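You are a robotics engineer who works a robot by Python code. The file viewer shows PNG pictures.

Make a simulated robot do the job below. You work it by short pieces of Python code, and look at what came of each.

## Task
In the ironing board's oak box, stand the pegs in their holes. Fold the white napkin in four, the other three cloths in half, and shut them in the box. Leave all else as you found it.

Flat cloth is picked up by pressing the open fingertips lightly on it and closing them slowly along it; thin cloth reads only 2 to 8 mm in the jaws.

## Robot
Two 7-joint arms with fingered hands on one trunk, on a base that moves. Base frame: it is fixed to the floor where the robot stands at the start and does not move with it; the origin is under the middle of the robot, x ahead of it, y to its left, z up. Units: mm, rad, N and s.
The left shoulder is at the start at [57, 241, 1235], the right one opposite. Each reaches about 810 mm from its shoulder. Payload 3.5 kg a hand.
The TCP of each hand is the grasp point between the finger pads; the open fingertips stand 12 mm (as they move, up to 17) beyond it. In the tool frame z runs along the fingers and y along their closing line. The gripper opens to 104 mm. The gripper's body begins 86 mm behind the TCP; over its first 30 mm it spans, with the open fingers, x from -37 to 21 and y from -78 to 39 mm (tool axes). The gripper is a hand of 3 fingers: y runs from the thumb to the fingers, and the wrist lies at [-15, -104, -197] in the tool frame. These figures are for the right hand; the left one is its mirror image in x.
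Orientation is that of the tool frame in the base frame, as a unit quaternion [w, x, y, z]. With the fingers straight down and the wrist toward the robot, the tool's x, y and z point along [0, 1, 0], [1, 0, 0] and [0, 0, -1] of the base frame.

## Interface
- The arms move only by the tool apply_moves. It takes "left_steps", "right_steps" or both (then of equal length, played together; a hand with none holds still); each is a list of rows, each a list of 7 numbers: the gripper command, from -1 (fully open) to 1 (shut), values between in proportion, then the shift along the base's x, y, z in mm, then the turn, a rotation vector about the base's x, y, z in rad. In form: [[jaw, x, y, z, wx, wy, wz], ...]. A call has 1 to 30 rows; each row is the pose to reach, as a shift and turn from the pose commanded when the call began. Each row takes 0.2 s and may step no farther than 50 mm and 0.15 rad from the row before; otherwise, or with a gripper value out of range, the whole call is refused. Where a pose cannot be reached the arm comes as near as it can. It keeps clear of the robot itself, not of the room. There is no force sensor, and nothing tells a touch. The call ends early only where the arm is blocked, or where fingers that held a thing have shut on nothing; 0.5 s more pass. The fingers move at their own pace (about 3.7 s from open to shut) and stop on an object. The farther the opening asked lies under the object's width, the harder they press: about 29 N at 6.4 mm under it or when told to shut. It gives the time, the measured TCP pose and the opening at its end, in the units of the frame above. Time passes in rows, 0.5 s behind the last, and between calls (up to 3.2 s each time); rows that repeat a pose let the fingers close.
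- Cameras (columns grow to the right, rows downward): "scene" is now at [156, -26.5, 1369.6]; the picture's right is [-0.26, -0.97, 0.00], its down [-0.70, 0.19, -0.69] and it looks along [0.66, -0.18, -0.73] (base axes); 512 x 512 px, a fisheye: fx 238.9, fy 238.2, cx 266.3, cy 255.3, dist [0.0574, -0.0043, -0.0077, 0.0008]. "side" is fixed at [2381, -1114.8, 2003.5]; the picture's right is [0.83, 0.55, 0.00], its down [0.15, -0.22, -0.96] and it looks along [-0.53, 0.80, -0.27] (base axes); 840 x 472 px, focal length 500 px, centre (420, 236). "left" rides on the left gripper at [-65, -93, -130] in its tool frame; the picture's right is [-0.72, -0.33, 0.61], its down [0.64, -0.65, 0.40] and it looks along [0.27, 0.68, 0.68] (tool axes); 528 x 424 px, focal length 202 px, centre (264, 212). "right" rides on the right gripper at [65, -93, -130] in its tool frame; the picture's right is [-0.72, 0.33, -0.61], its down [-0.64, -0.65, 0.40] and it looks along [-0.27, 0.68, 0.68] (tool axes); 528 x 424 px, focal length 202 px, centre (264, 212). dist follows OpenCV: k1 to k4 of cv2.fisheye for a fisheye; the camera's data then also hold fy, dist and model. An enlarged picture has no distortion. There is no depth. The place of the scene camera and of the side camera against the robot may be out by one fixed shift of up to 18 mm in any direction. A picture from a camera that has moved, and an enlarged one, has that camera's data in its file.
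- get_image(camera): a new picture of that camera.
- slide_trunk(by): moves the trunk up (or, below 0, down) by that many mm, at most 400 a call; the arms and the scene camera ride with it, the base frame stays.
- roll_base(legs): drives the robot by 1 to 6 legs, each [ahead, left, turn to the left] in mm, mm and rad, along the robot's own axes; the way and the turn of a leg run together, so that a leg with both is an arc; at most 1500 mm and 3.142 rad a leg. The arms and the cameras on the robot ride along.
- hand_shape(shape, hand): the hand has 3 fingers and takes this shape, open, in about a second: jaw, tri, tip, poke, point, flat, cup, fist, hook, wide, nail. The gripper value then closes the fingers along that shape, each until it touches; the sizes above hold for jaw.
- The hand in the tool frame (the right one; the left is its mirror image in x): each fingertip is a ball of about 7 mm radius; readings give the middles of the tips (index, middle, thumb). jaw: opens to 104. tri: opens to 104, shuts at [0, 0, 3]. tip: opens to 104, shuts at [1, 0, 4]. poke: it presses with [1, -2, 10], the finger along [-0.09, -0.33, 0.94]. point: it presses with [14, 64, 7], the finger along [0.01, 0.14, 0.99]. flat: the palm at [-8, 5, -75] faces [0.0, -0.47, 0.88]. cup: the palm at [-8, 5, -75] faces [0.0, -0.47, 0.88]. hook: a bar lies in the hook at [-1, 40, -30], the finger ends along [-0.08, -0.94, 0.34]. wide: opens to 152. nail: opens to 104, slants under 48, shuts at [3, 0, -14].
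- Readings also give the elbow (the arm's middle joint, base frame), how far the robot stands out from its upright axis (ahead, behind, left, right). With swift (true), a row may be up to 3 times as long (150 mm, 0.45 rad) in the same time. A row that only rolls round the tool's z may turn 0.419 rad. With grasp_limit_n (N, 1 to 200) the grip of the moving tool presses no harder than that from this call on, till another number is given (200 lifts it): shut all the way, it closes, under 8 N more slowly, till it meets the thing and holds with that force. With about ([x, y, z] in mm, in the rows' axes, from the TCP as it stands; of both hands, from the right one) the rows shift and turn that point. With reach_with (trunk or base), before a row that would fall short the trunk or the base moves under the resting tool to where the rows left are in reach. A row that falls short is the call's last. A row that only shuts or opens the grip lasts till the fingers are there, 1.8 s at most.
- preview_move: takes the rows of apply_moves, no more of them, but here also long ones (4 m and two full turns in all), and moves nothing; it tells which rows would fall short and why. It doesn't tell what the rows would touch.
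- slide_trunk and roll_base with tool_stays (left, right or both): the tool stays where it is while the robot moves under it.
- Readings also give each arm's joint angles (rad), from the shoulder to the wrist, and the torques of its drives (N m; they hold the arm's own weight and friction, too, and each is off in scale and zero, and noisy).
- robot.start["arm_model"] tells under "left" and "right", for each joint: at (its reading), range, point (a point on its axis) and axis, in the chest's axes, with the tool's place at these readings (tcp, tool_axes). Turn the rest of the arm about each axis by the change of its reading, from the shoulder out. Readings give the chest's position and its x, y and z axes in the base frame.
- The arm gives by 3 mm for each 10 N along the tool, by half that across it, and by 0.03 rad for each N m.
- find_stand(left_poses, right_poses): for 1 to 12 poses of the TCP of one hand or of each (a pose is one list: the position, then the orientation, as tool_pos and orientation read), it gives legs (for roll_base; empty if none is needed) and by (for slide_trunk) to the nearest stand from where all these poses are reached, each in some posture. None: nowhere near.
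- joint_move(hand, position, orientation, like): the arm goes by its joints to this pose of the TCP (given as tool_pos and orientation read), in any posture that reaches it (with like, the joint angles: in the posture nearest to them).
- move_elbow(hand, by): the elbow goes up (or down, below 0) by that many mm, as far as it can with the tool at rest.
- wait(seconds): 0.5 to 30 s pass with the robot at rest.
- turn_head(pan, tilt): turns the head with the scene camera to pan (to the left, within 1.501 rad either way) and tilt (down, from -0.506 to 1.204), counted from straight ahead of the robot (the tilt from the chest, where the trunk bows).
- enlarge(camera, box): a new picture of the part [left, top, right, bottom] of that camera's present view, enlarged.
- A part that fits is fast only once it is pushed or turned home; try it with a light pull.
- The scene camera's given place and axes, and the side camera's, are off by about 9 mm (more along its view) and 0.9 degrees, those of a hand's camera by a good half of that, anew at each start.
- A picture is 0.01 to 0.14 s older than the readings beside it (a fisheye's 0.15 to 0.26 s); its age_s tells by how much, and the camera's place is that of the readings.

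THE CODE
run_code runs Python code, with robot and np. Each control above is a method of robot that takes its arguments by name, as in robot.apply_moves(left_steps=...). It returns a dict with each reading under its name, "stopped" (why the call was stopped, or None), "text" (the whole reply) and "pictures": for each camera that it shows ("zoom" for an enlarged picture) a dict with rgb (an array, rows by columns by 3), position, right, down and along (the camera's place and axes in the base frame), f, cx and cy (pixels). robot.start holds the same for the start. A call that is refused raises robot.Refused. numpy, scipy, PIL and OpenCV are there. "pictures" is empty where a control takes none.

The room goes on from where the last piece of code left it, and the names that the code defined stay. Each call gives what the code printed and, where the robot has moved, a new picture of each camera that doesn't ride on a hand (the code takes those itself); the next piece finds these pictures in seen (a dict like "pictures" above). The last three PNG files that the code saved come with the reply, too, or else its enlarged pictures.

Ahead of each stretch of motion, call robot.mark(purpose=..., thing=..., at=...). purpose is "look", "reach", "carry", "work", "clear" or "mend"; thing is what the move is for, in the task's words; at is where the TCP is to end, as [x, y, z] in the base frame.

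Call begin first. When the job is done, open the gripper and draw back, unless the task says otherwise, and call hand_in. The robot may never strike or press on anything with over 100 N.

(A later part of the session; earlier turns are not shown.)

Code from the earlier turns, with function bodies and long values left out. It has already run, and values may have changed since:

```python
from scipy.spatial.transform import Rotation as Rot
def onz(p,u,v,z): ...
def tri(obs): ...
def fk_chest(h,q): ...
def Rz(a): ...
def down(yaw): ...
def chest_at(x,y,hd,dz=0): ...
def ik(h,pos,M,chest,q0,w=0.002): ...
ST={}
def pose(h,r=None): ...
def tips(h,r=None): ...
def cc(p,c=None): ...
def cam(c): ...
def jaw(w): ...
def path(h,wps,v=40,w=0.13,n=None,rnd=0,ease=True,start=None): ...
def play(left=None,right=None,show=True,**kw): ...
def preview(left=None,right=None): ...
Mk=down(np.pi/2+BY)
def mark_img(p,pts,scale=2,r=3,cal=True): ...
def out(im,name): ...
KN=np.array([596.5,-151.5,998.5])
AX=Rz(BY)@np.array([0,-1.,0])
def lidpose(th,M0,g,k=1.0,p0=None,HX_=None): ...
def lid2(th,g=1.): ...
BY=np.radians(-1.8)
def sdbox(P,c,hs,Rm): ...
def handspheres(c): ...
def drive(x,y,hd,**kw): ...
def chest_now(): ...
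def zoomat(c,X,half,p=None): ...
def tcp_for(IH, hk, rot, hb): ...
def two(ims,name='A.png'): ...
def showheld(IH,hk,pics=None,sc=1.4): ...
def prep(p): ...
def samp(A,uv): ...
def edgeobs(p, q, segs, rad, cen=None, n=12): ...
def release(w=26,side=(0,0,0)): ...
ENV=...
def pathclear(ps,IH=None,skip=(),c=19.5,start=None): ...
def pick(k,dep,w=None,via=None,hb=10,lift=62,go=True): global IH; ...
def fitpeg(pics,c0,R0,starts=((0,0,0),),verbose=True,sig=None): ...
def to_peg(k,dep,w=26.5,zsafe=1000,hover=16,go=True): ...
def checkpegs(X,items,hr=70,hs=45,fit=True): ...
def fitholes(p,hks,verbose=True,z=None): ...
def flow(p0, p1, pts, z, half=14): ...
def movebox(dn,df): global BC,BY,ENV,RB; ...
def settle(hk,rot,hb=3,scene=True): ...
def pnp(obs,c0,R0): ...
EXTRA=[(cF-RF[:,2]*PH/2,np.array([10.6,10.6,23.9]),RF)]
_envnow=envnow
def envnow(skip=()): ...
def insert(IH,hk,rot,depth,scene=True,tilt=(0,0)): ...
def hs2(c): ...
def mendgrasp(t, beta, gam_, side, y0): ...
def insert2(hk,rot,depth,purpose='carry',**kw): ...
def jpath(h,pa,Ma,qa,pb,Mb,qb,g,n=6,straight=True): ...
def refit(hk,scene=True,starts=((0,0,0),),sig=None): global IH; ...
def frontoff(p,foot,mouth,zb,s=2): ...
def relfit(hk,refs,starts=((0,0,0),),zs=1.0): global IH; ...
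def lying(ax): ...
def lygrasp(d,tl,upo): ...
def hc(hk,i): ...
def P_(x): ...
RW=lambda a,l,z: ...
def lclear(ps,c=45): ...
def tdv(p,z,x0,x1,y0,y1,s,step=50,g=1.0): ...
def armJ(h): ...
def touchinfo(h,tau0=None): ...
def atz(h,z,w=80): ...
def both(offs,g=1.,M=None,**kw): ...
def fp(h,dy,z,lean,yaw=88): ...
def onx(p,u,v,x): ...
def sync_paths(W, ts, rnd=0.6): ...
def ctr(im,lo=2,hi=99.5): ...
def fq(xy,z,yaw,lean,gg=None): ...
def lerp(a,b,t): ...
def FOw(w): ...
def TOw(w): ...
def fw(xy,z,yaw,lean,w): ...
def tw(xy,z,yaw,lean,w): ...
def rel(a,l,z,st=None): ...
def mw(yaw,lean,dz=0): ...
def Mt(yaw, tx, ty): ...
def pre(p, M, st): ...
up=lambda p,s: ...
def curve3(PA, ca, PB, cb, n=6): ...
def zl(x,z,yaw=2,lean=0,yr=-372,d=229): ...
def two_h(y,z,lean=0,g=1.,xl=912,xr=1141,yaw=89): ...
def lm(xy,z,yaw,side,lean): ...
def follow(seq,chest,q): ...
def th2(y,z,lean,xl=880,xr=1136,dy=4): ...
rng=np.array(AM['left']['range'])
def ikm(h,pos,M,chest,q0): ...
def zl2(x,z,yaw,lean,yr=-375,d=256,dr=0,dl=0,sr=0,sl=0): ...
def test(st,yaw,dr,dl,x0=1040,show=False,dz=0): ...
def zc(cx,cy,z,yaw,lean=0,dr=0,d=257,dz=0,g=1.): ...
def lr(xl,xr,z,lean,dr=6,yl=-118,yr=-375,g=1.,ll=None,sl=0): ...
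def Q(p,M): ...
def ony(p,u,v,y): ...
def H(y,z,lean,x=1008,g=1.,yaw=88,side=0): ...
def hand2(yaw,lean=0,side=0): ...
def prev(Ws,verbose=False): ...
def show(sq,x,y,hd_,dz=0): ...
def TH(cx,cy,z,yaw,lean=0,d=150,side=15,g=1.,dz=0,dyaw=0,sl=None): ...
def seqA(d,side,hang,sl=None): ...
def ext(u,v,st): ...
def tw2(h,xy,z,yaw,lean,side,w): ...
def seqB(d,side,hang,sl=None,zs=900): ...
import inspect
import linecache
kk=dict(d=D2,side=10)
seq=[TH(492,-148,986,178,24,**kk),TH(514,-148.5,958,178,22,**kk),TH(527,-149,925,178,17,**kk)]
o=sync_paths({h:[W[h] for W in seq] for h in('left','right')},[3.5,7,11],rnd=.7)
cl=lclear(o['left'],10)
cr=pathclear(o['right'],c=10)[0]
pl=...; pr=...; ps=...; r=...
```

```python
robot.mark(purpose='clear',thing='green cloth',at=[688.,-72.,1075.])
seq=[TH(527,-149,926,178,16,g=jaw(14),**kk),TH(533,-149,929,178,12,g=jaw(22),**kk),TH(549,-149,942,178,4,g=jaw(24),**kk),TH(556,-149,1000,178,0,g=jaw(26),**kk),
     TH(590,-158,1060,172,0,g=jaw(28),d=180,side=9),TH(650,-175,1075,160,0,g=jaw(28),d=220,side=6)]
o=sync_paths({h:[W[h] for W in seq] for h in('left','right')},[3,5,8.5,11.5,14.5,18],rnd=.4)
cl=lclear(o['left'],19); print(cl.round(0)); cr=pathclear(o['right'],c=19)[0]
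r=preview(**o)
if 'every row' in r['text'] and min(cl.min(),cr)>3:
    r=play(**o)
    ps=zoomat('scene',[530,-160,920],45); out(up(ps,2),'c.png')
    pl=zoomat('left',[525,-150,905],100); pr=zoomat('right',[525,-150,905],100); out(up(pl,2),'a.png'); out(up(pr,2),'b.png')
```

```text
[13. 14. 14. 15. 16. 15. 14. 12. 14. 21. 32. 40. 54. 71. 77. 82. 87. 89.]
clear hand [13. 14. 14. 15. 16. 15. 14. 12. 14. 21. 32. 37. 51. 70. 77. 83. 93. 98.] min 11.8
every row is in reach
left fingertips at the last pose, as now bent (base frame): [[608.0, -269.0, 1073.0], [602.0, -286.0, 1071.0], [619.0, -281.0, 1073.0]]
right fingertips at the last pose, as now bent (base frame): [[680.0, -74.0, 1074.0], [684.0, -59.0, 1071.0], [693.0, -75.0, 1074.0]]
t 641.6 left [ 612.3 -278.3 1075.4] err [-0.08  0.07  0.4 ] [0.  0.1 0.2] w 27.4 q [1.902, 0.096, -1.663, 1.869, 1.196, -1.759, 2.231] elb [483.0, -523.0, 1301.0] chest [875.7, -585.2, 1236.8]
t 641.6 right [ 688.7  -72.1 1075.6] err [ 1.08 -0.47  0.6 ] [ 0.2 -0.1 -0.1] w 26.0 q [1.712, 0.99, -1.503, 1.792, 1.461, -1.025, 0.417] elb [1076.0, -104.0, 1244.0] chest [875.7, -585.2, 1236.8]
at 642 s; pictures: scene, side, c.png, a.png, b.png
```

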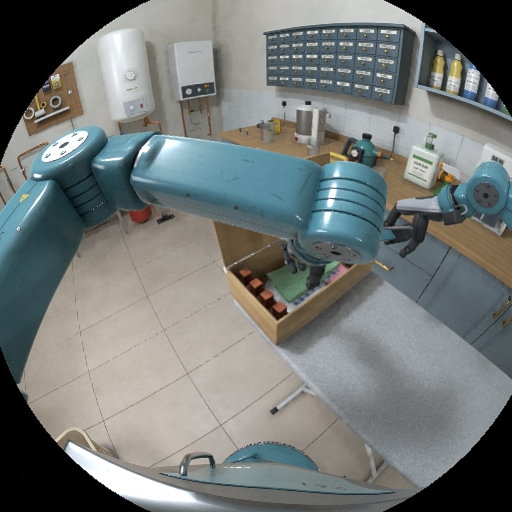

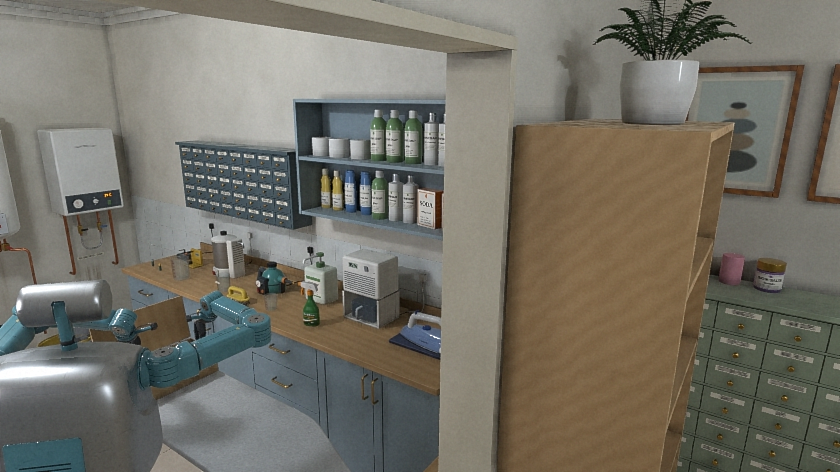

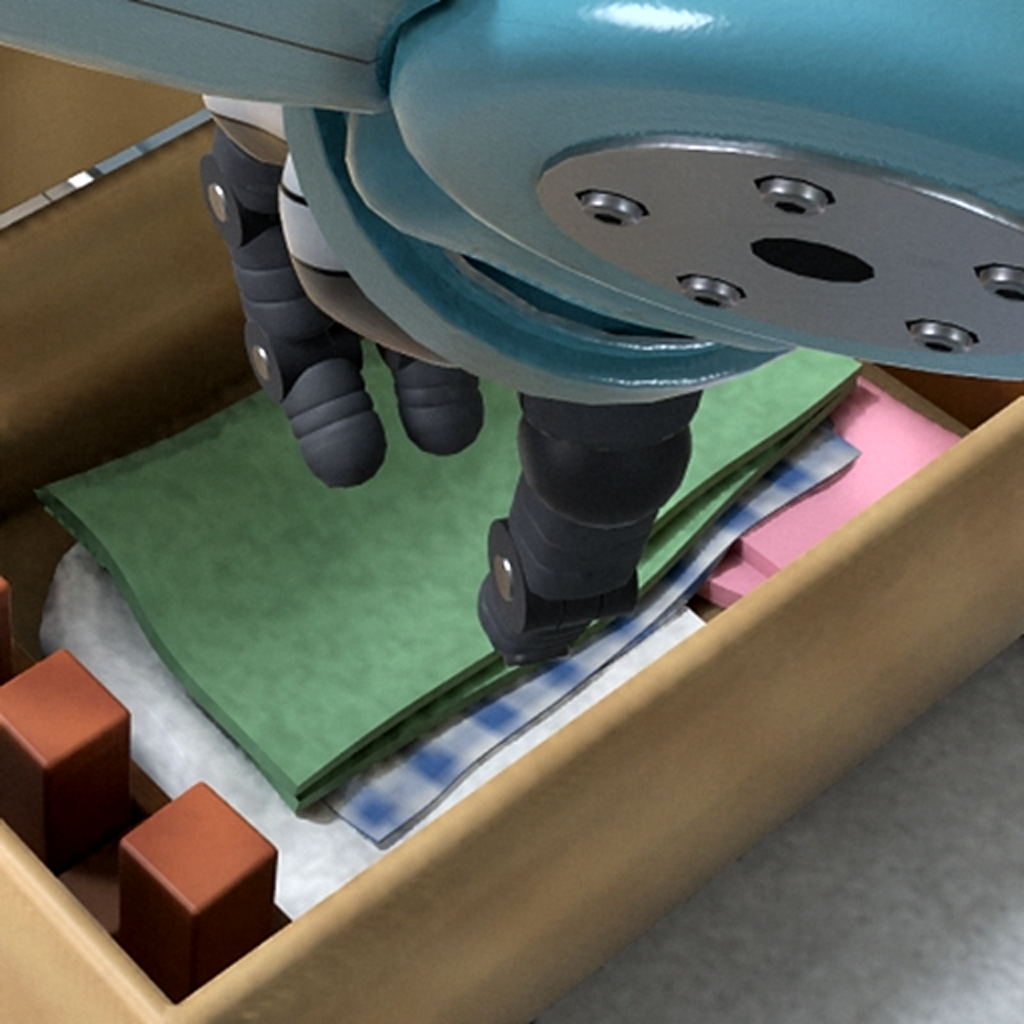

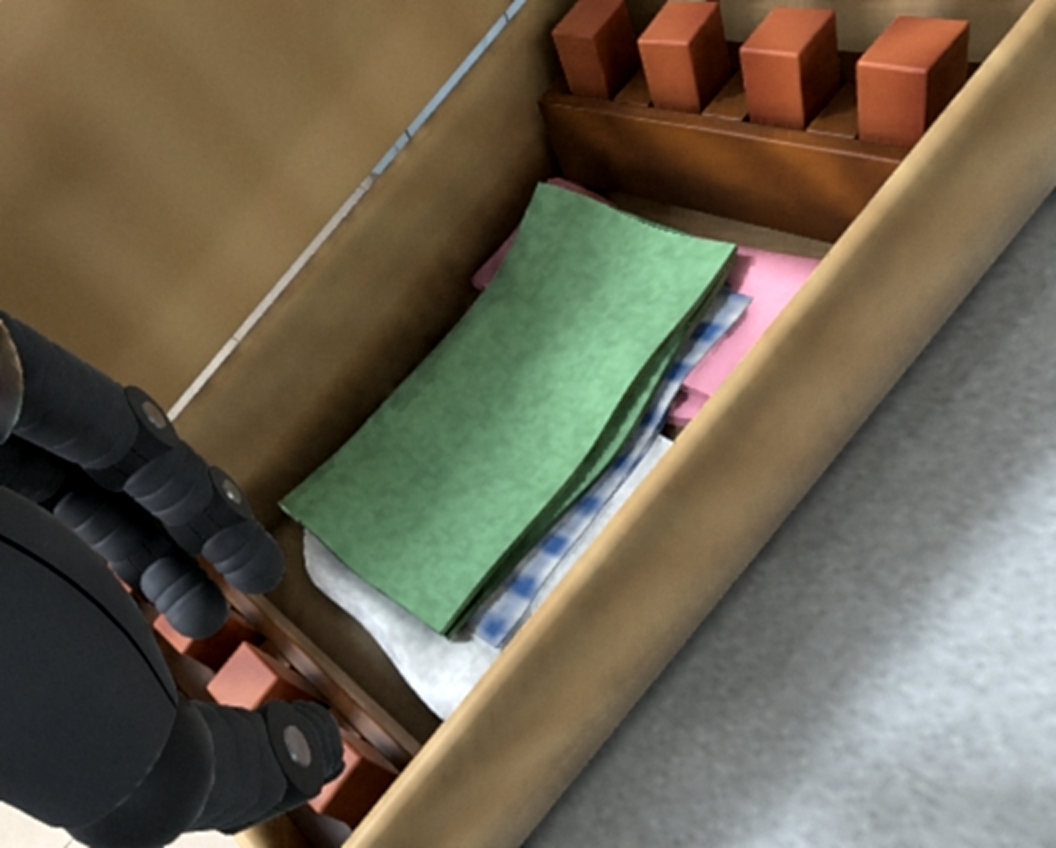

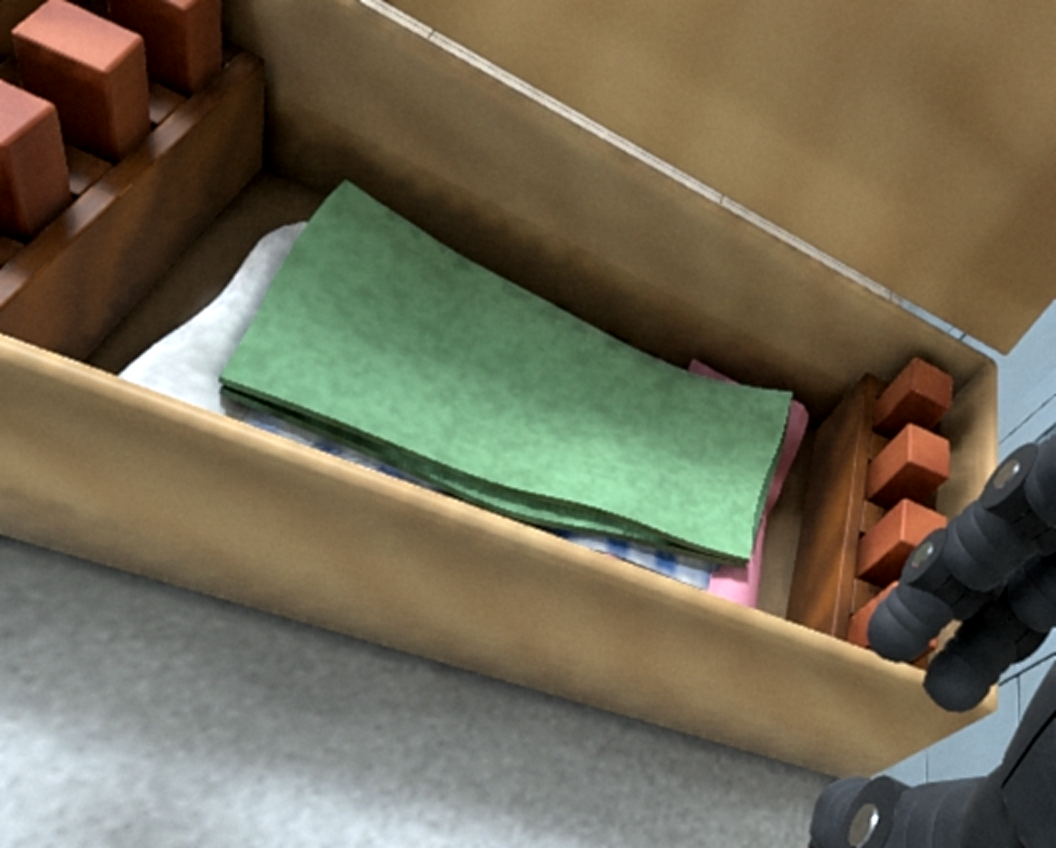

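```python
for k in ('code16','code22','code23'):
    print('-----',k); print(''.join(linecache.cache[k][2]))
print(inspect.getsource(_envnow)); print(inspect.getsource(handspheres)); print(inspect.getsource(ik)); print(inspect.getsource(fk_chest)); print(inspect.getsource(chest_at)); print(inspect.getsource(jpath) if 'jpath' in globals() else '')
print(EXTRA); print(rng); print(lid2(99.3)); print(Mk)
```

```text
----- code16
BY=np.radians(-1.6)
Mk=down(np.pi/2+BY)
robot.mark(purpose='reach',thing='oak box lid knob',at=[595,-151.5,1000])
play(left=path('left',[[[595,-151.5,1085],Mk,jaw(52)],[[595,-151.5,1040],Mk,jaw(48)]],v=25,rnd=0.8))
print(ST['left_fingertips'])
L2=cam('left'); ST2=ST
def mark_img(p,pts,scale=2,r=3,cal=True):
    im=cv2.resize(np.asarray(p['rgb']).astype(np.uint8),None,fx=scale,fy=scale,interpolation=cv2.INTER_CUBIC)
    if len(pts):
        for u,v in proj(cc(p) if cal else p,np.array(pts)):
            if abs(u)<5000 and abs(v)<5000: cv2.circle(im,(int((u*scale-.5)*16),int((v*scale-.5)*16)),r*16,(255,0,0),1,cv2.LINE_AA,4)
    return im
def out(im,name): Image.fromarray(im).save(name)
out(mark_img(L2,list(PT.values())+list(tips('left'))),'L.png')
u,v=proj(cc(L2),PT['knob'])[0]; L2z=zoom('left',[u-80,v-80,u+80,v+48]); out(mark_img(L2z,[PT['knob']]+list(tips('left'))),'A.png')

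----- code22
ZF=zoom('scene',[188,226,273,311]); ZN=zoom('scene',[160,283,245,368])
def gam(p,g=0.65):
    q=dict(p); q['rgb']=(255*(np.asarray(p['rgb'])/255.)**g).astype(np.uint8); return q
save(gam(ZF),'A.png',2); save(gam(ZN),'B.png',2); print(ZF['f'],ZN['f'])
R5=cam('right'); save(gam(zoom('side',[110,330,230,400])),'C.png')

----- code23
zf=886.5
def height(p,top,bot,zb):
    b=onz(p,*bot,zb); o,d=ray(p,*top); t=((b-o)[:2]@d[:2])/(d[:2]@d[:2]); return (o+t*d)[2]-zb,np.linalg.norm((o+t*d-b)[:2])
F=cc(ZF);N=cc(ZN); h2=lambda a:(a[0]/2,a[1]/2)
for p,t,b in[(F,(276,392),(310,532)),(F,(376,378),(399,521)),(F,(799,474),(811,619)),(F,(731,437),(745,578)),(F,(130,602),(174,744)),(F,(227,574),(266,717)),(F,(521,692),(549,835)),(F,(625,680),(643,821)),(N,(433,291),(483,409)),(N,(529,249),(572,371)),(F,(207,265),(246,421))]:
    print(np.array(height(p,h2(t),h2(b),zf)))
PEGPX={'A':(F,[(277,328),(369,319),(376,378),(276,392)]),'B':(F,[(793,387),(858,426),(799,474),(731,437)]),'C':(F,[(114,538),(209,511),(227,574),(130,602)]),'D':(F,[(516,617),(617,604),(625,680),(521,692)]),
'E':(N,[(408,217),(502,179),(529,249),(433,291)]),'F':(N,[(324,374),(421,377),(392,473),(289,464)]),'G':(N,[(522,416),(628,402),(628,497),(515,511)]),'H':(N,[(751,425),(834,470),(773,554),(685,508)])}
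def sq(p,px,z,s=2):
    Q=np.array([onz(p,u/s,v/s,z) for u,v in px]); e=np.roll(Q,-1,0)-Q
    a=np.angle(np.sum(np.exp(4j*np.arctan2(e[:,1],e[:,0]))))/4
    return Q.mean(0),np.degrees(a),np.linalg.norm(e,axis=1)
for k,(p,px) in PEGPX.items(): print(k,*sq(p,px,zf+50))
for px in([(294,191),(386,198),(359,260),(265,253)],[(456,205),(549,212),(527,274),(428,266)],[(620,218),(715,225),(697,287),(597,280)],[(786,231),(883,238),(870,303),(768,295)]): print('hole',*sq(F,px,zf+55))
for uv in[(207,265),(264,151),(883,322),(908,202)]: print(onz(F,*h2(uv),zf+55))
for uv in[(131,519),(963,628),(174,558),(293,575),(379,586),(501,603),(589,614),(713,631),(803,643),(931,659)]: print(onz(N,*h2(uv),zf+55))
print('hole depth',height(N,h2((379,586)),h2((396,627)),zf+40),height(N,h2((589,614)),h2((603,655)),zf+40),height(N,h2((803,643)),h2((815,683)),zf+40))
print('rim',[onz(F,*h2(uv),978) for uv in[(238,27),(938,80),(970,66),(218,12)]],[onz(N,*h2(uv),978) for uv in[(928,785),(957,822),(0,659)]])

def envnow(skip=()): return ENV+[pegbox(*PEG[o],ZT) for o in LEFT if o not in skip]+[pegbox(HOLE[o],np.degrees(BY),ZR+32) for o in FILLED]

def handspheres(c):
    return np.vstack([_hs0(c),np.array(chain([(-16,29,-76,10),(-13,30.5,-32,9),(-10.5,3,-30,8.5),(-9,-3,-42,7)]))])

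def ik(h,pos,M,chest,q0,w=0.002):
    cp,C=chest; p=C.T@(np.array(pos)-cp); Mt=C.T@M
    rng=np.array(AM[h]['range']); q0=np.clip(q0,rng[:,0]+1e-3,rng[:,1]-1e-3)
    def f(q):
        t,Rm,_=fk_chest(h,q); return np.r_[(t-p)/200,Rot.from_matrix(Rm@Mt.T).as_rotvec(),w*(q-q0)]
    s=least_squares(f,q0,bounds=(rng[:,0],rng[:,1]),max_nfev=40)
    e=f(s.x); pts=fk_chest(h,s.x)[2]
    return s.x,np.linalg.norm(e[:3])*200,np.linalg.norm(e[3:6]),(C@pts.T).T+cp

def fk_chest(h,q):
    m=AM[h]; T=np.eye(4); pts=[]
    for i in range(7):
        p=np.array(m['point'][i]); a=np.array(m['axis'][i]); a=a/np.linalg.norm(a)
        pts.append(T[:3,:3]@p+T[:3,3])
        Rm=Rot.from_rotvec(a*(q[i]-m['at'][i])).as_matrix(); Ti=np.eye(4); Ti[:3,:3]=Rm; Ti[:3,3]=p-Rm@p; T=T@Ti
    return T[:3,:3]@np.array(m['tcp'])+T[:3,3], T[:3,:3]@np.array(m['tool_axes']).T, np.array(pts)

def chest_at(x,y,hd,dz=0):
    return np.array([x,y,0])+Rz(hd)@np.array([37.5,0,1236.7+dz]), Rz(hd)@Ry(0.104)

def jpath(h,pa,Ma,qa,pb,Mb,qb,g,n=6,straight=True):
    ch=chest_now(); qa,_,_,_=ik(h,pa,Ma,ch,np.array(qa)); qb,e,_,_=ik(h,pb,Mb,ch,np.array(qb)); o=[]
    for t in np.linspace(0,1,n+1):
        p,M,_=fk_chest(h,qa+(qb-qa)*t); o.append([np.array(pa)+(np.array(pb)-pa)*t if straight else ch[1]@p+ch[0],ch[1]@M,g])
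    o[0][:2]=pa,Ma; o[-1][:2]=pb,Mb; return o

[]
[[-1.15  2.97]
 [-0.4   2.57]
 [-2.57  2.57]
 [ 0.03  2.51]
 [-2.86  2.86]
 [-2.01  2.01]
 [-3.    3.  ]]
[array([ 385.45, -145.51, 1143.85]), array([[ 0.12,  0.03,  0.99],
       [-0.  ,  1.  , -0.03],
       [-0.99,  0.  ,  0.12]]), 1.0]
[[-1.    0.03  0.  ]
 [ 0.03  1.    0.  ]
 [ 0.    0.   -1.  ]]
at 642 s; pictures: none, as the robot has not moved
```

```python
robot.mark(purpose='reach',thing='oak box lid knob',at=[385.,-146.,1145.])
r=drive(697,-658,np.radians(90))
print(ST['robot x, y, heading'])
ps=zoomat('scene',[480,-150,1030],85); out(up(ps,2),'c.png')
pl=cam('left'); out(up(pl,2),'a.png')
sd=zoomat('side',[450,-150,1060],45); out(up(sd,1),'b.png')
for e in ENV: print(e)
```

```text
t 644.0 stopped None base [704.3, -656.3, 1.56]
  left [729.6, -215.5, 1075.3] [0.051, -0.224, 0.973, 0.013] w 27.4 q [1.902, 0.096, -1.662, 1.868, 1.196, -1.759, 2.229] elb [466.0, -301.0, 1300.0]
  right [928.4, -121.2, 1075.3] [-0.05, -0.222, 0.974, -0.011] w 26.0 q [1.71, 0.988, -1.503, 1.789, 1.464, -1.026, 0.414] elb [1182.0, -415.0, 1244.0]
[704.3, -656.3, 1.56]
(array([ 435.81, -148.01,  928.  ]), array([  3.5, 184.5,  49. ]), array([[ 1.  ,  0.03,  0.  ],
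       [-0.03,  1.  ,  0.  ],
       [ 0.  ,  0.  ,  1.  ]]))
(array([ 616.1 , -154.29,  928.  ]), array([  3.5, 184.5,  49. ]), array([[ 1.  ,  0.03,  0.  ],
       [-0.03,  1.  ,  0.  ],
       [ 0.  ,  0.  ,  1.  ]]))
(array([532.25,  29.74, 928.  ]), array([86.7,  3.5, 49. ]), array([[ 1.  ,  0.03,  0.  ],
       [-0.03,  1.  ,  0.  ],
       [ 0.  ,  0.  ,  1.  ]]))
(array([ 519.66, -332.04,  928.  ]), array([86.7,  3.5, 49. ]), array([[ 1.  ,  0.03,  0.  ],
       [-0.03,  1.  ,  0.  ],
       [ 0.  ,  0.  ,  1.  ]]))
(array([531.33,   3.26, 911.5 ]), array([86.7, 23. , 26.5]), array([[ 1.  ,  0.03,  0.  ],
       [-0.03,  1.  ,  0.  ],
       [ 0.  ,  0.  ,  1.  ]]))
(array([ 520.58, -305.55,  911.5 ]), array([86.7, 23. , 26.5]), array([[ 1.  ,  0.03,  0.  ],
       [-0.03,  1.  ,  0.  ],
       [ 0.  ,  0.  ,  1.  ]]))
(array([ 416.18, -147.33, 1075.83]), array([ 94. , 184.5,   3.5]), array([[-0.17,  0.03, -0.98],
       [ 0.01,  1.  ,  0.03],
       [ 0.98,  0.  , -0.17]]))
at 644 s; pictures: scene, side, c.png, a.png, b.png
```

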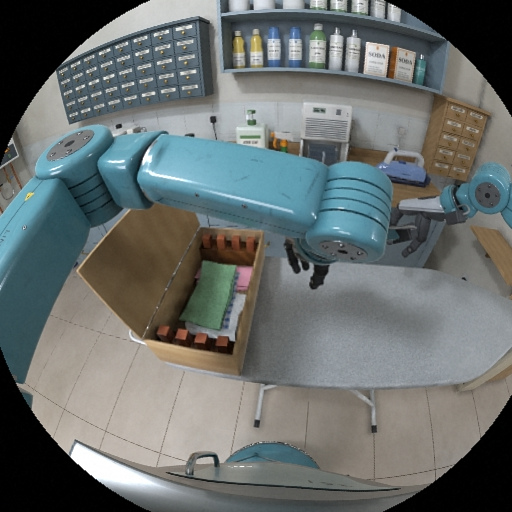

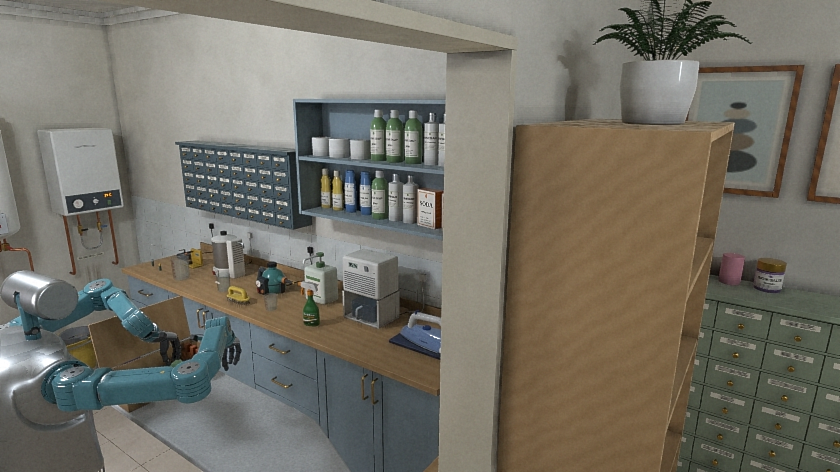

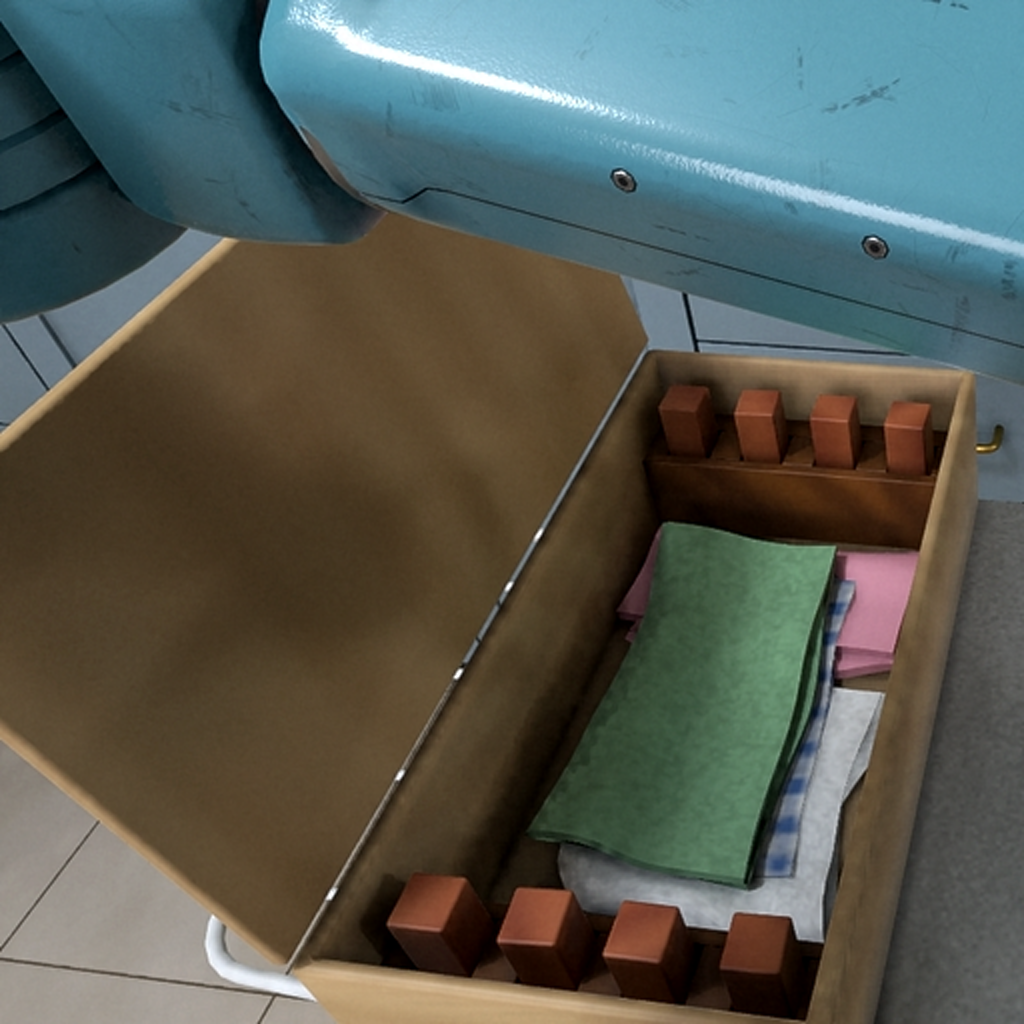

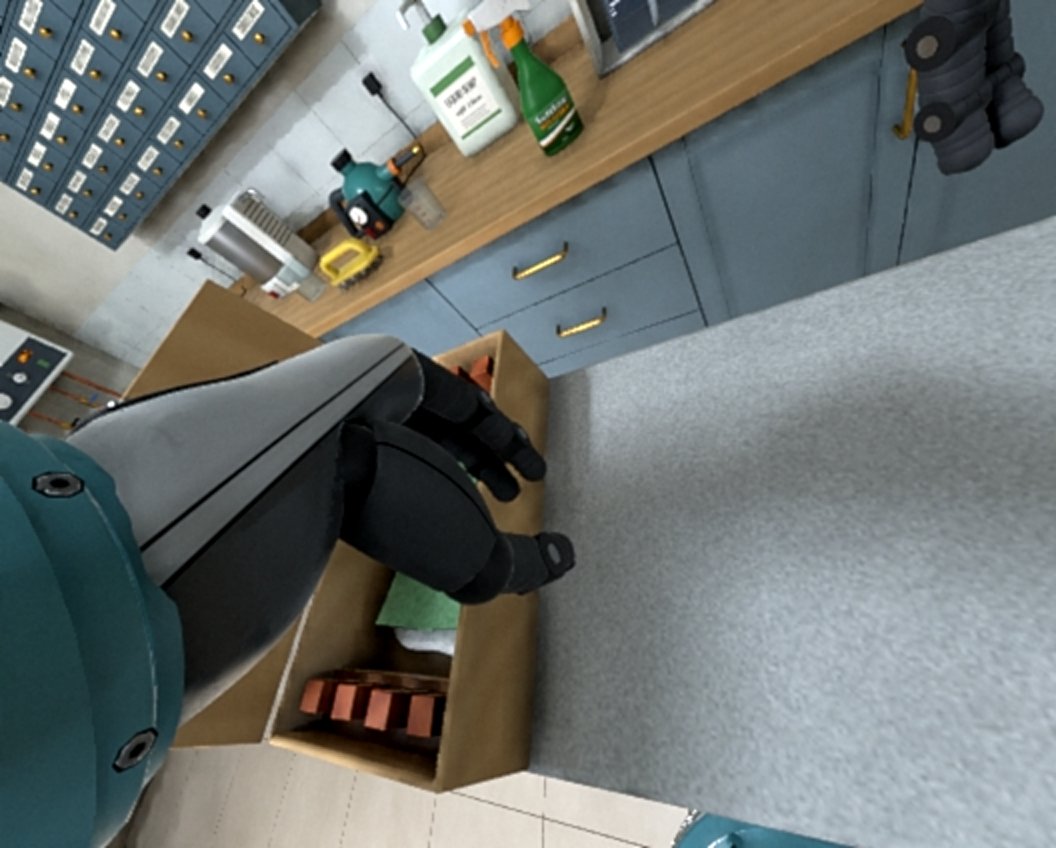

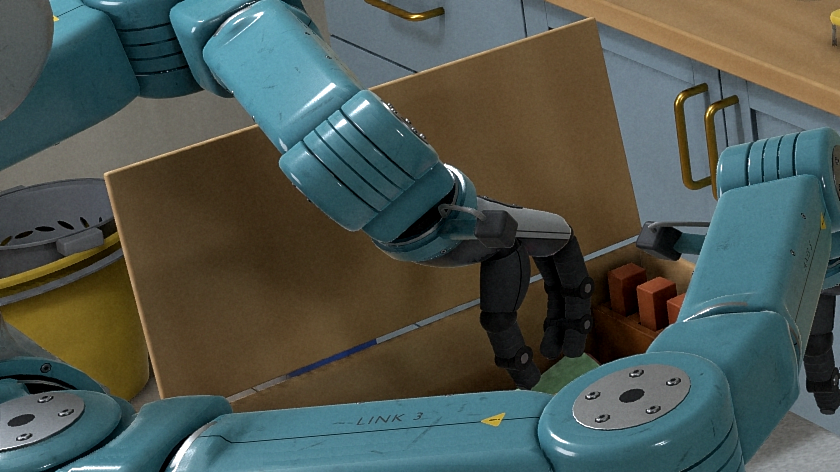

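```python
PK,MKo,_=lid2(99.3); PK=PK+[-0.5,-1.7,1.0]
def Mth(th,yaw=88.4): return Rot.from_rotvec(AX*np.radians(th)).as_matrix()@down(np.radians(yaw))
Lw=[[np.array([640,-200,1150.]),Mth(8,105),jaw(30)],[np.array([500,-180,1225.]),Mth(30,92),jaw(36)],[np.array([395,-165,1232.]),Mth(58),jaw(42)],[np.array([340,-152,1190.]),Mth(84),jaw(46)],[PK+[-42,1,0],MKo,jaw(46)]]
oL=path('left',Lw,v=45,w=0.12,rnd=1.2)
print(len(oL),lclear(oL,31).round(0))
r=preview(left=oL)
ch=chest_now(); q=np.array(ST['left_joint angles'])
for p,M,g in oL[::2]+[oL[-1]]:
    q,e,ea,pts=ik('left',p,M,ch,q); fa=np.array([pts[3]+(pts[5]-pts[3])*t for t in np.linspace(0,1,8)])
    print(p.round(0),q.round(2),round(e,1),'elb',pts[3].round(0),'forearm-lid',sdbox(fa,*ENV[6]).min().round(0))
```

```text
18 [129. 135. 150. 171. 146. 118.  95.  78.  67.  59.  50.  46.  42.  40.  41.  41.  45.  46.]
every row is in reach
left fingertips at the last pose, as now bent (base frame): [[347.0, -125.0, 1151.0], [349.0, -125.0, 1134.0], [345.0, -168.0, 1145.0]]
[ 718. -214. 1085.] [ 1.92  0.15 -1.65  1.91  1.2  -1.75  2.19] 0.0 elb [ 450. -302. 1305.] forearm-lid 146.0
[ 653. -203. 1136.] [ 1.98  0.46 -1.55  2.06  1.26 -1.65  1.93] 0.0 elb [ 359. -325. 1320.] forearm-lid 152.0
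[ 582. -192. 1180.] [ 1.97  0.82 -1.43  2.13  1.35 -1.47  1.61] 0.0 elb [ 265. -378. 1306.] forearm-lid 165.0
[ 513. -182. 1214.] [ 1.91  1.13 -1.32  2.06  1.55 -1.24  1.25] 0.0 elb [ 204. -445. 1278.] forearm-lid 185.0
[ 456. -174. 1227.] [ 1.81  1.32 -1.28  1.93  1.83 -1.04  0.92] 0.0 elb [ 179. -495. 1257.] forearm-lid 203.0
[ 409. -167. 1227.] [ 1.69  1.44 -1.28  1.78  2.19 -0.91  0.58] 0.0 elb [ 169. -525. 1244.] forearm-lid 221.0
[ 373. -160. 1214.] [ 1.54  1.47 -1.3   1.62  2.61 -0.87  0.23] 0.0 elb [ 166. -536. 1235.] forearm-lid 233.0
[ 350. -153. 1189.] [ 0.84  1.41 -0.71  1.48  2.86 -0.93  0.03] 0.0 elb [ 170. -531. 1199.] forearm-lid 237.0
[ 343. -147. 1152.] [ 0.49  1.19 -0.34  1.36  2.86 -1.01  0.  ] 0.0 elb [ 188. -522. 1132.] forearm-lid 233.0
[ 343. -146. 1145.] [ 0.47  1.14 -0.31  1.34  2.86 -1.03 -0.  ] 0.0 elb [ 193. -521. 1120.] forearm-lid 232.0
at 644 s; pictures: scene, side
```

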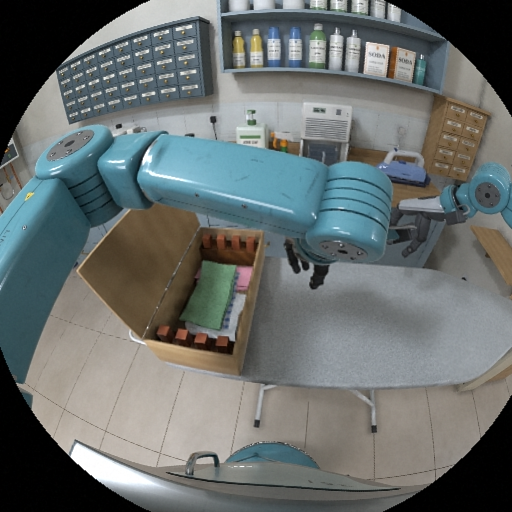

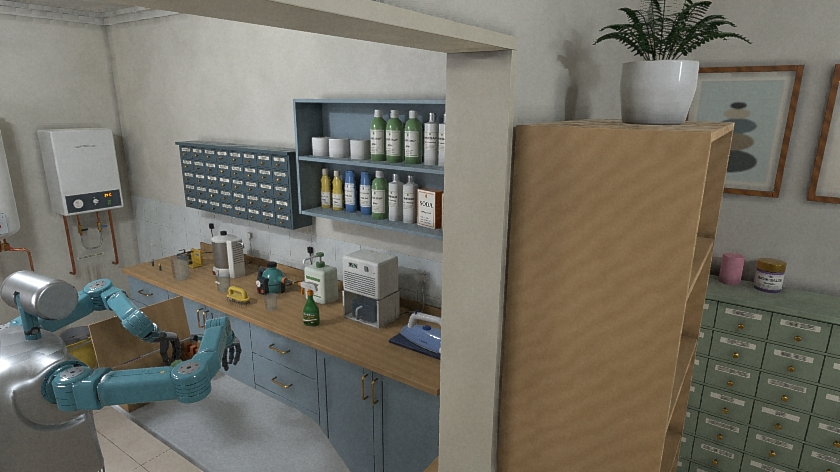

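```python
oL=path('left',Lw,v=45,w=0.12,rnd=1.2,n=22)
oR=path('right',[[np.array([1000,-250,1100.]),hand2(92,14,4),-1.]],n=22)
r=preview(left=oL,right=oR)
if 'every row' in r['text']:
    r=play(left=oL,right=oR)
    pl=cam('left'); kz=zoomat('left',PK,50,pl)
    out(mark_img(pl,[PK]+list(tips('left'))),'a.png'); out(mark_img(kz,[PK]+list(tips('left'))),'b.png')
    ps=zoomat('scene',PK,30); out(mark_img(ps,[PK]+list(tips('left'))),'c.png')
```

```text
right hand would fall short: row 21, 22 (row 21: joint 4 at its end (1 is at the shoulder); short by 6.0 mm and 0.017 rad; the last pose is in reach with the trunk moved by 50.0 mm; with reach_with the robot looks for a place from which the rows are in reach)
left fingertips at the last pose, as now bent (base frame): [[347.0, -125.0, 1151.0], [349.0, -125.0, 1134.0], [345.0, -168.0, 1145.0]]
right fingertips at the last pose, as now bent (base frame): [[992.0, -229.0, 1101.0], [1009.0, -228.0, 1100.0], [1001.0, -269.0, 1092.0]]
at 644 s; pictures: scene, side
```

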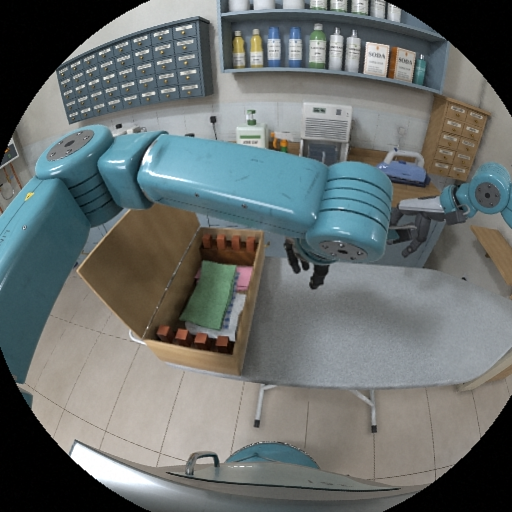

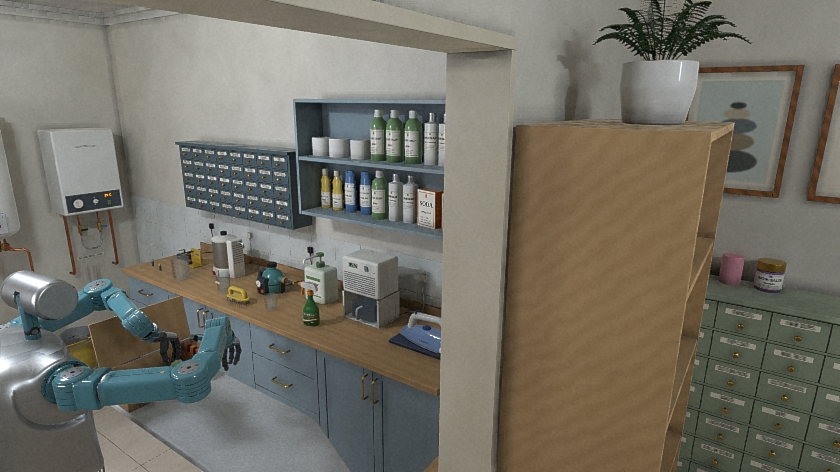

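```python
oR=path('right',[[np.array([990,-200,1080.]),hand2(98,8,4),-1.]],n=22)
r=preview(left=oL,right=oR)
if 'every row' in r['text']:
    r=play(left=oL,right=oR)
    pl=cam('left'); kz=zoomat('left',PK,50,pl)
    out(mark_img(pl,[PK]+list(tips('left'))),'a.png'); out(mark_img(kz,[PK]+list(tips('left'))),'b.png')
    ps=zoomat('scene',PK,30); out(mark_img(ps,[PK]+list(tips('left'))),'c.png')
```

```text
every row is in reach
left fingertips at the last pose, as now bent (base frame): [[347.0, -125.0, 1151.0], [349.0, -125.0, 1134.0], [345.0, -168.0, 1145.0]]
right fingertips at the last pose, as now bent (base frame): [[980.0, -180.0, 1079.0], [997.0, -177.0, 1078.0], [993.0, -220.0, 1074.0]]
t 649.0 left [ 342.3 -146.6 1144.4] err [-0.65 -0.39 -0.45] [ 0.2 -0.1 -0.1] w 44.2 q [0.463, 1.134, -0.298, 1.335, 2.848, -1.035, 0.003] elb [194.0, -520.0, 1118.0] chest [702.9, -619.3, 1237.2]
t 649.0 right [ 989.5 -200.2 1080.6] err [-0.5 -0.2  0.6] [ 0.1  0.1 -0.2] w 103.3 q [1.682, 1.382, -1.484, 2.292, 1.091, -1.047, 0.913] elb [1236.0, -521.0, 1238.0] chest [702.9, -619.3, 1237.2]
at 649 s; pictures: scene, side, a.png, b.png, c.png
```

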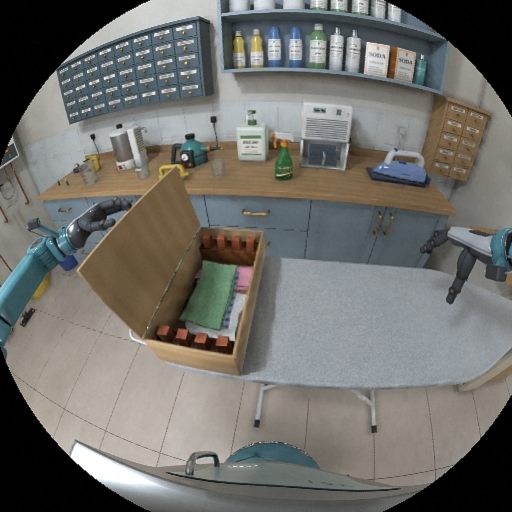

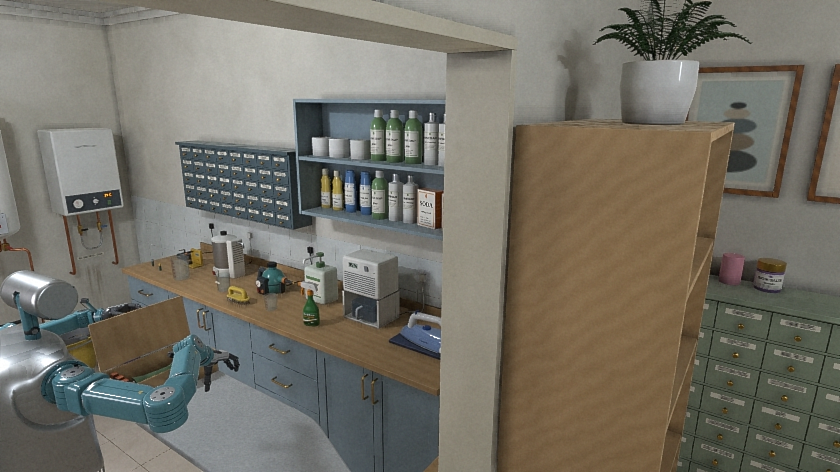

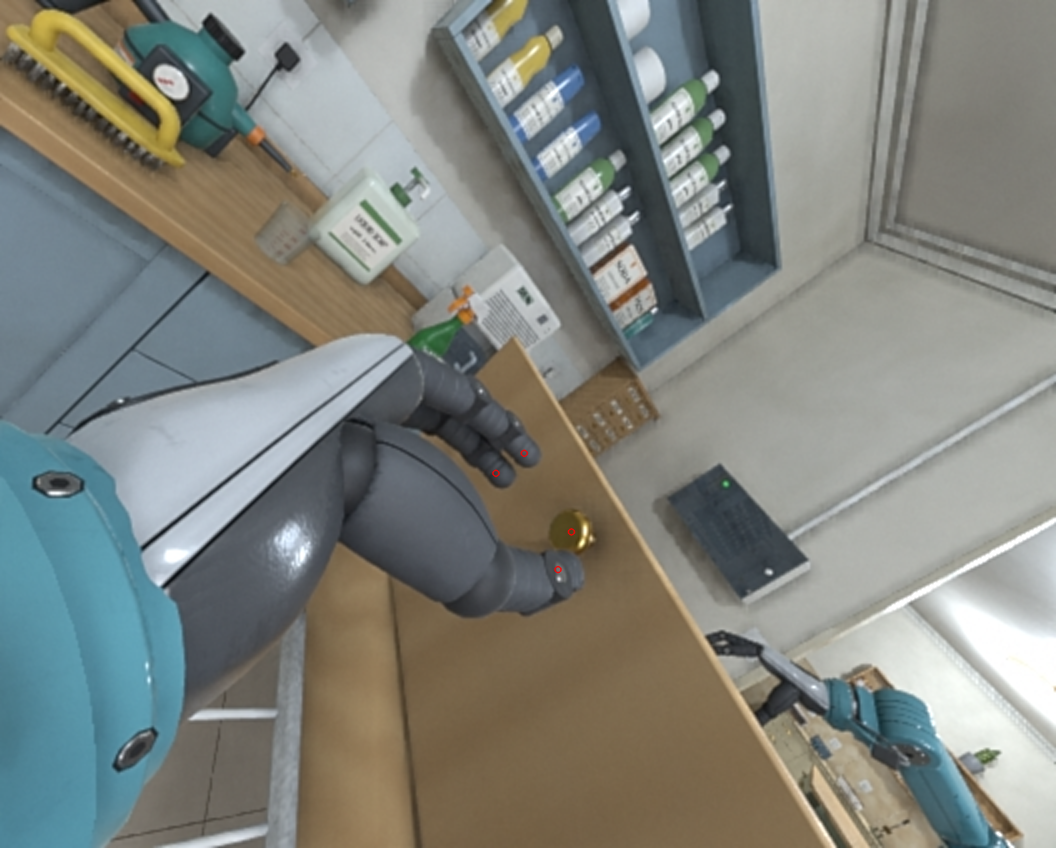

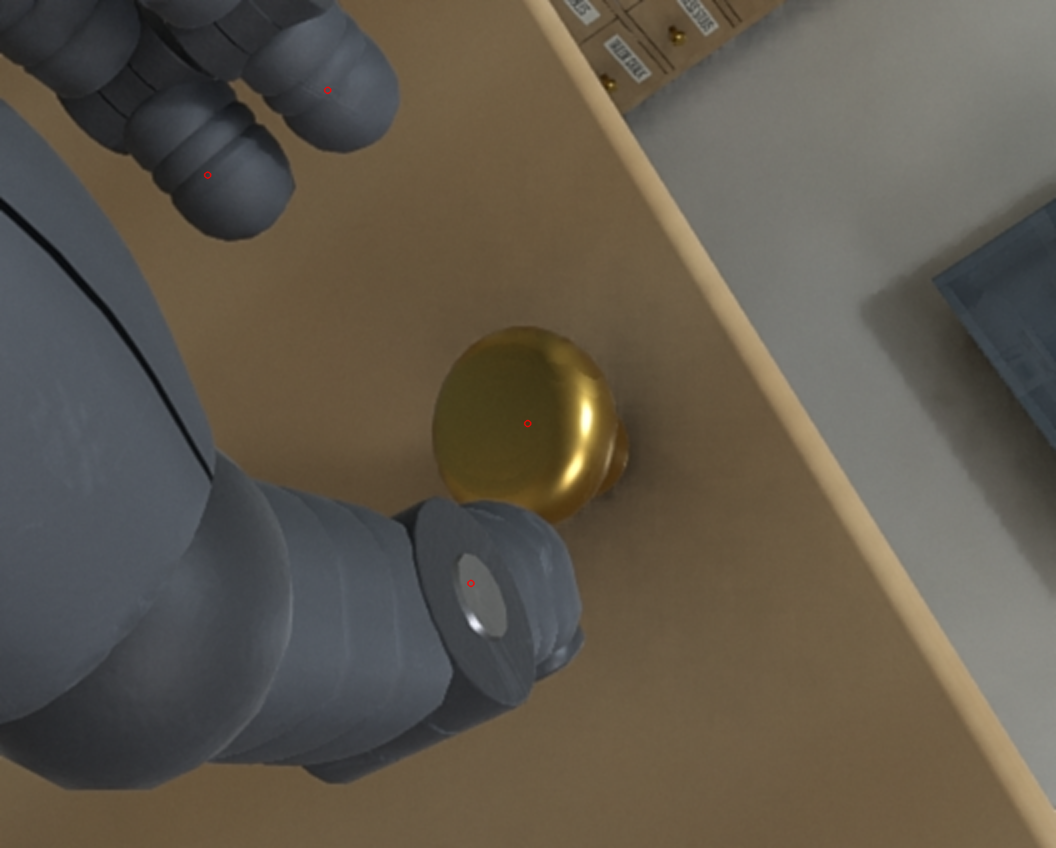

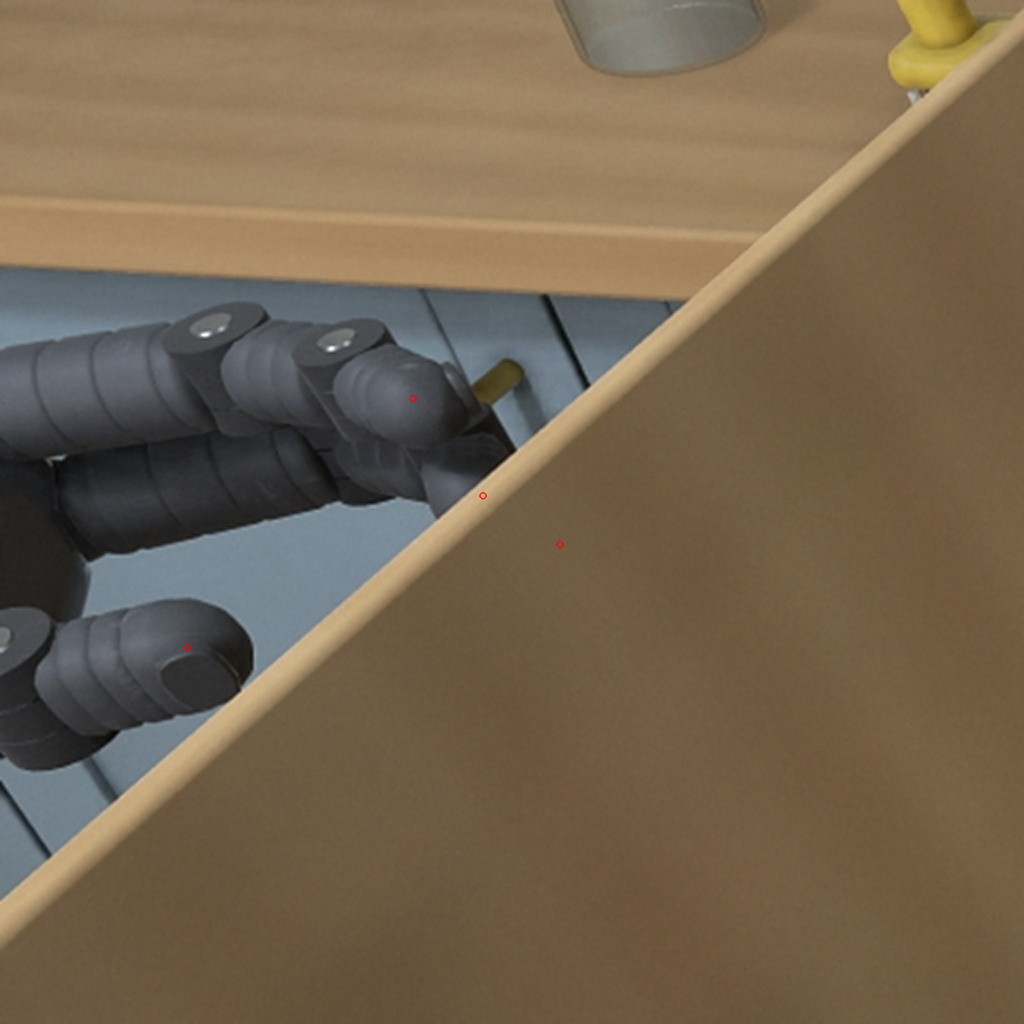

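```python
oL=path('left',[[PK,MKo,jaw(40)]],v=14,n=5)+[[PK,MKo,jaw(20)],[PK,MKo,1.]]
r=preview(left=oL)
if 'every row' in r['text']:
    r=play(left=oL,grasp_limit_n=28)
    print(tips('left'),ST['left_joint torques'])
    kz=zoomat('left',PK,50); out(kz['rgb'].astype(np.uint8),'b.png')
```

```text
every row is in reach
left fingertips at the last pose, as now bent (base frame): [[389.0, -118.0, 1151.0], [391.0, -117.0, 1134.0], [387.0, -177.0, 1144.0]]
t 652.1 left [ 386.3 -147.6 1149.8] err [ 1.35 -0.39  4.95] [ 0.6 -0.2 -0.1] w 15.6 q [0.377, 1.044, -0.157, 1.501, 2.683, -0.916, 0.115] elb [205.0, -524.0, 1093.0] chest [703.8, -619.8, 1237.7]
[[ 388.22 -137.98 1152.13]
 [ 391.08 -133.93 1139.62]
 [ 387.37 -159.52 1147.95]] [4.49, 9.2, 2.49, 0.35, -1.12, -0.11, -0.41]
at 652 s; pictures: scene, side, b.png
```

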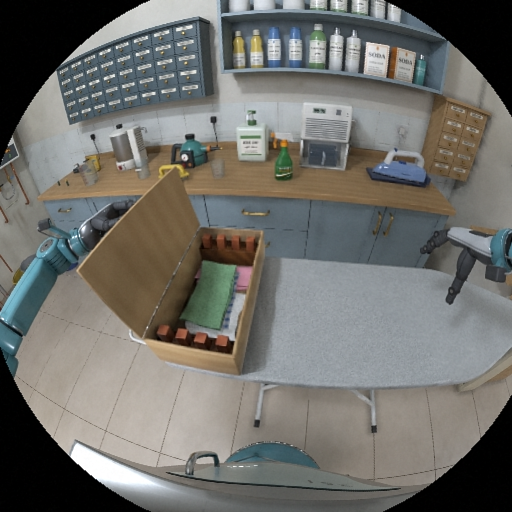

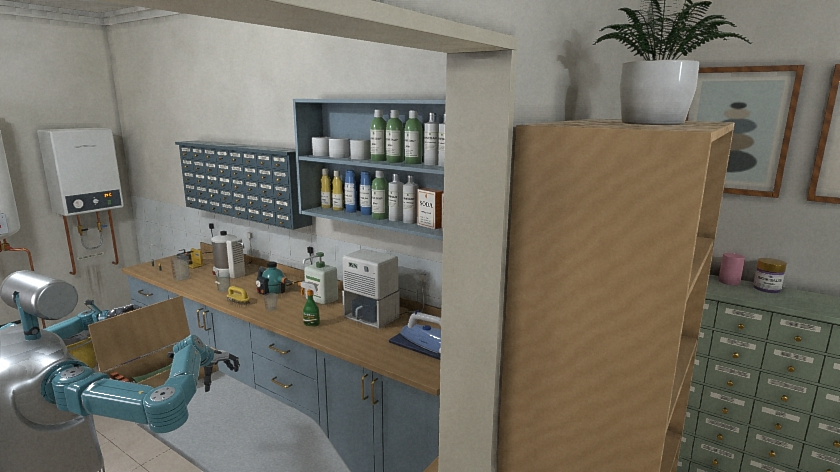

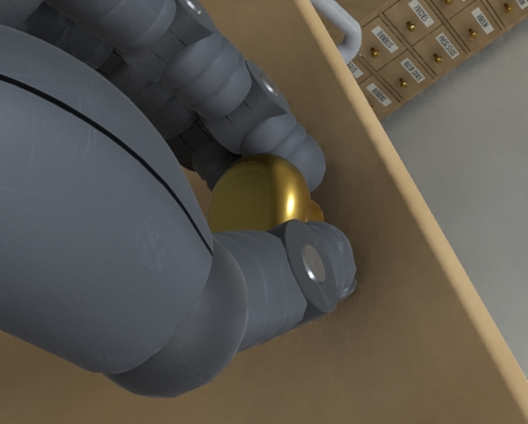

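```python
SH=np.array([-0.5,-1.7,0])
def lid3(th,g=1.,o0=2.5,o1=9.0):
    p,M,_=lidpose(th,Mk,g,p0=KN+Rz(BY)@np.array([o0+(o1-o0)*th/99.3,0,0]))
    return [p+SH,lidpose(th*97.15/99.3,Mk,g)[1],g]
print(lid3(99.3)[0],pose('left')[0],lid3(0)[0])
robot.mark(purpose='work',thing='oak box lid',at=[float(a) for a in lid3(0)[0]])
oL=[lid3(t) for t in(98,95,90.5,85,79,73,67,61,55,49,43,37,31,25.5,21,18,17)]
r=preview(left=oL)
if 'every row' in r['text']:
    r=play(left=oL); print(tips('left'),ST['left_joint torques'])
    ps=zoomat('scene',[520,-170,980],75); out(up(ps,2),'c.png')
    pl=cam('left'); out(up(pl,2),'a.png')
```

```text
[ 384.05 -147.34 1149.28] [ 386.3 -147.6 1149.8] [ 598.5  -153.29  998.5 ]
every row is in reach
left fingertips at the last pose, as now bent (base frame): [[589.0, -143.0, 1046.0], [577.0, -139.0, 1041.0], [585.0, -165.0, 1046.0]]
t 656.0 left [ 589.  -153.8 1047.6] err [ 2.19 -0.83  0.45] [ 0.1  0.1 -0.6] w 14.5 q [1.211, 0.754, -1.023, 2.075, 0.881, -1.407, 1.218] elb [277.0, -376.0, 1143.0] chest [703.6, -619.5, 1237.8]
[[ 591.36 -144.58 1046.12]
 [ 580.26 -140.45 1042.57]
 [ 587.43 -166.25 1046.  ]] [11.82, 4.54, 6.3, 0.04, -1.33, -0.59, -0.19]
at 656 s; pictures: scene, side, c.png, a.png
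```

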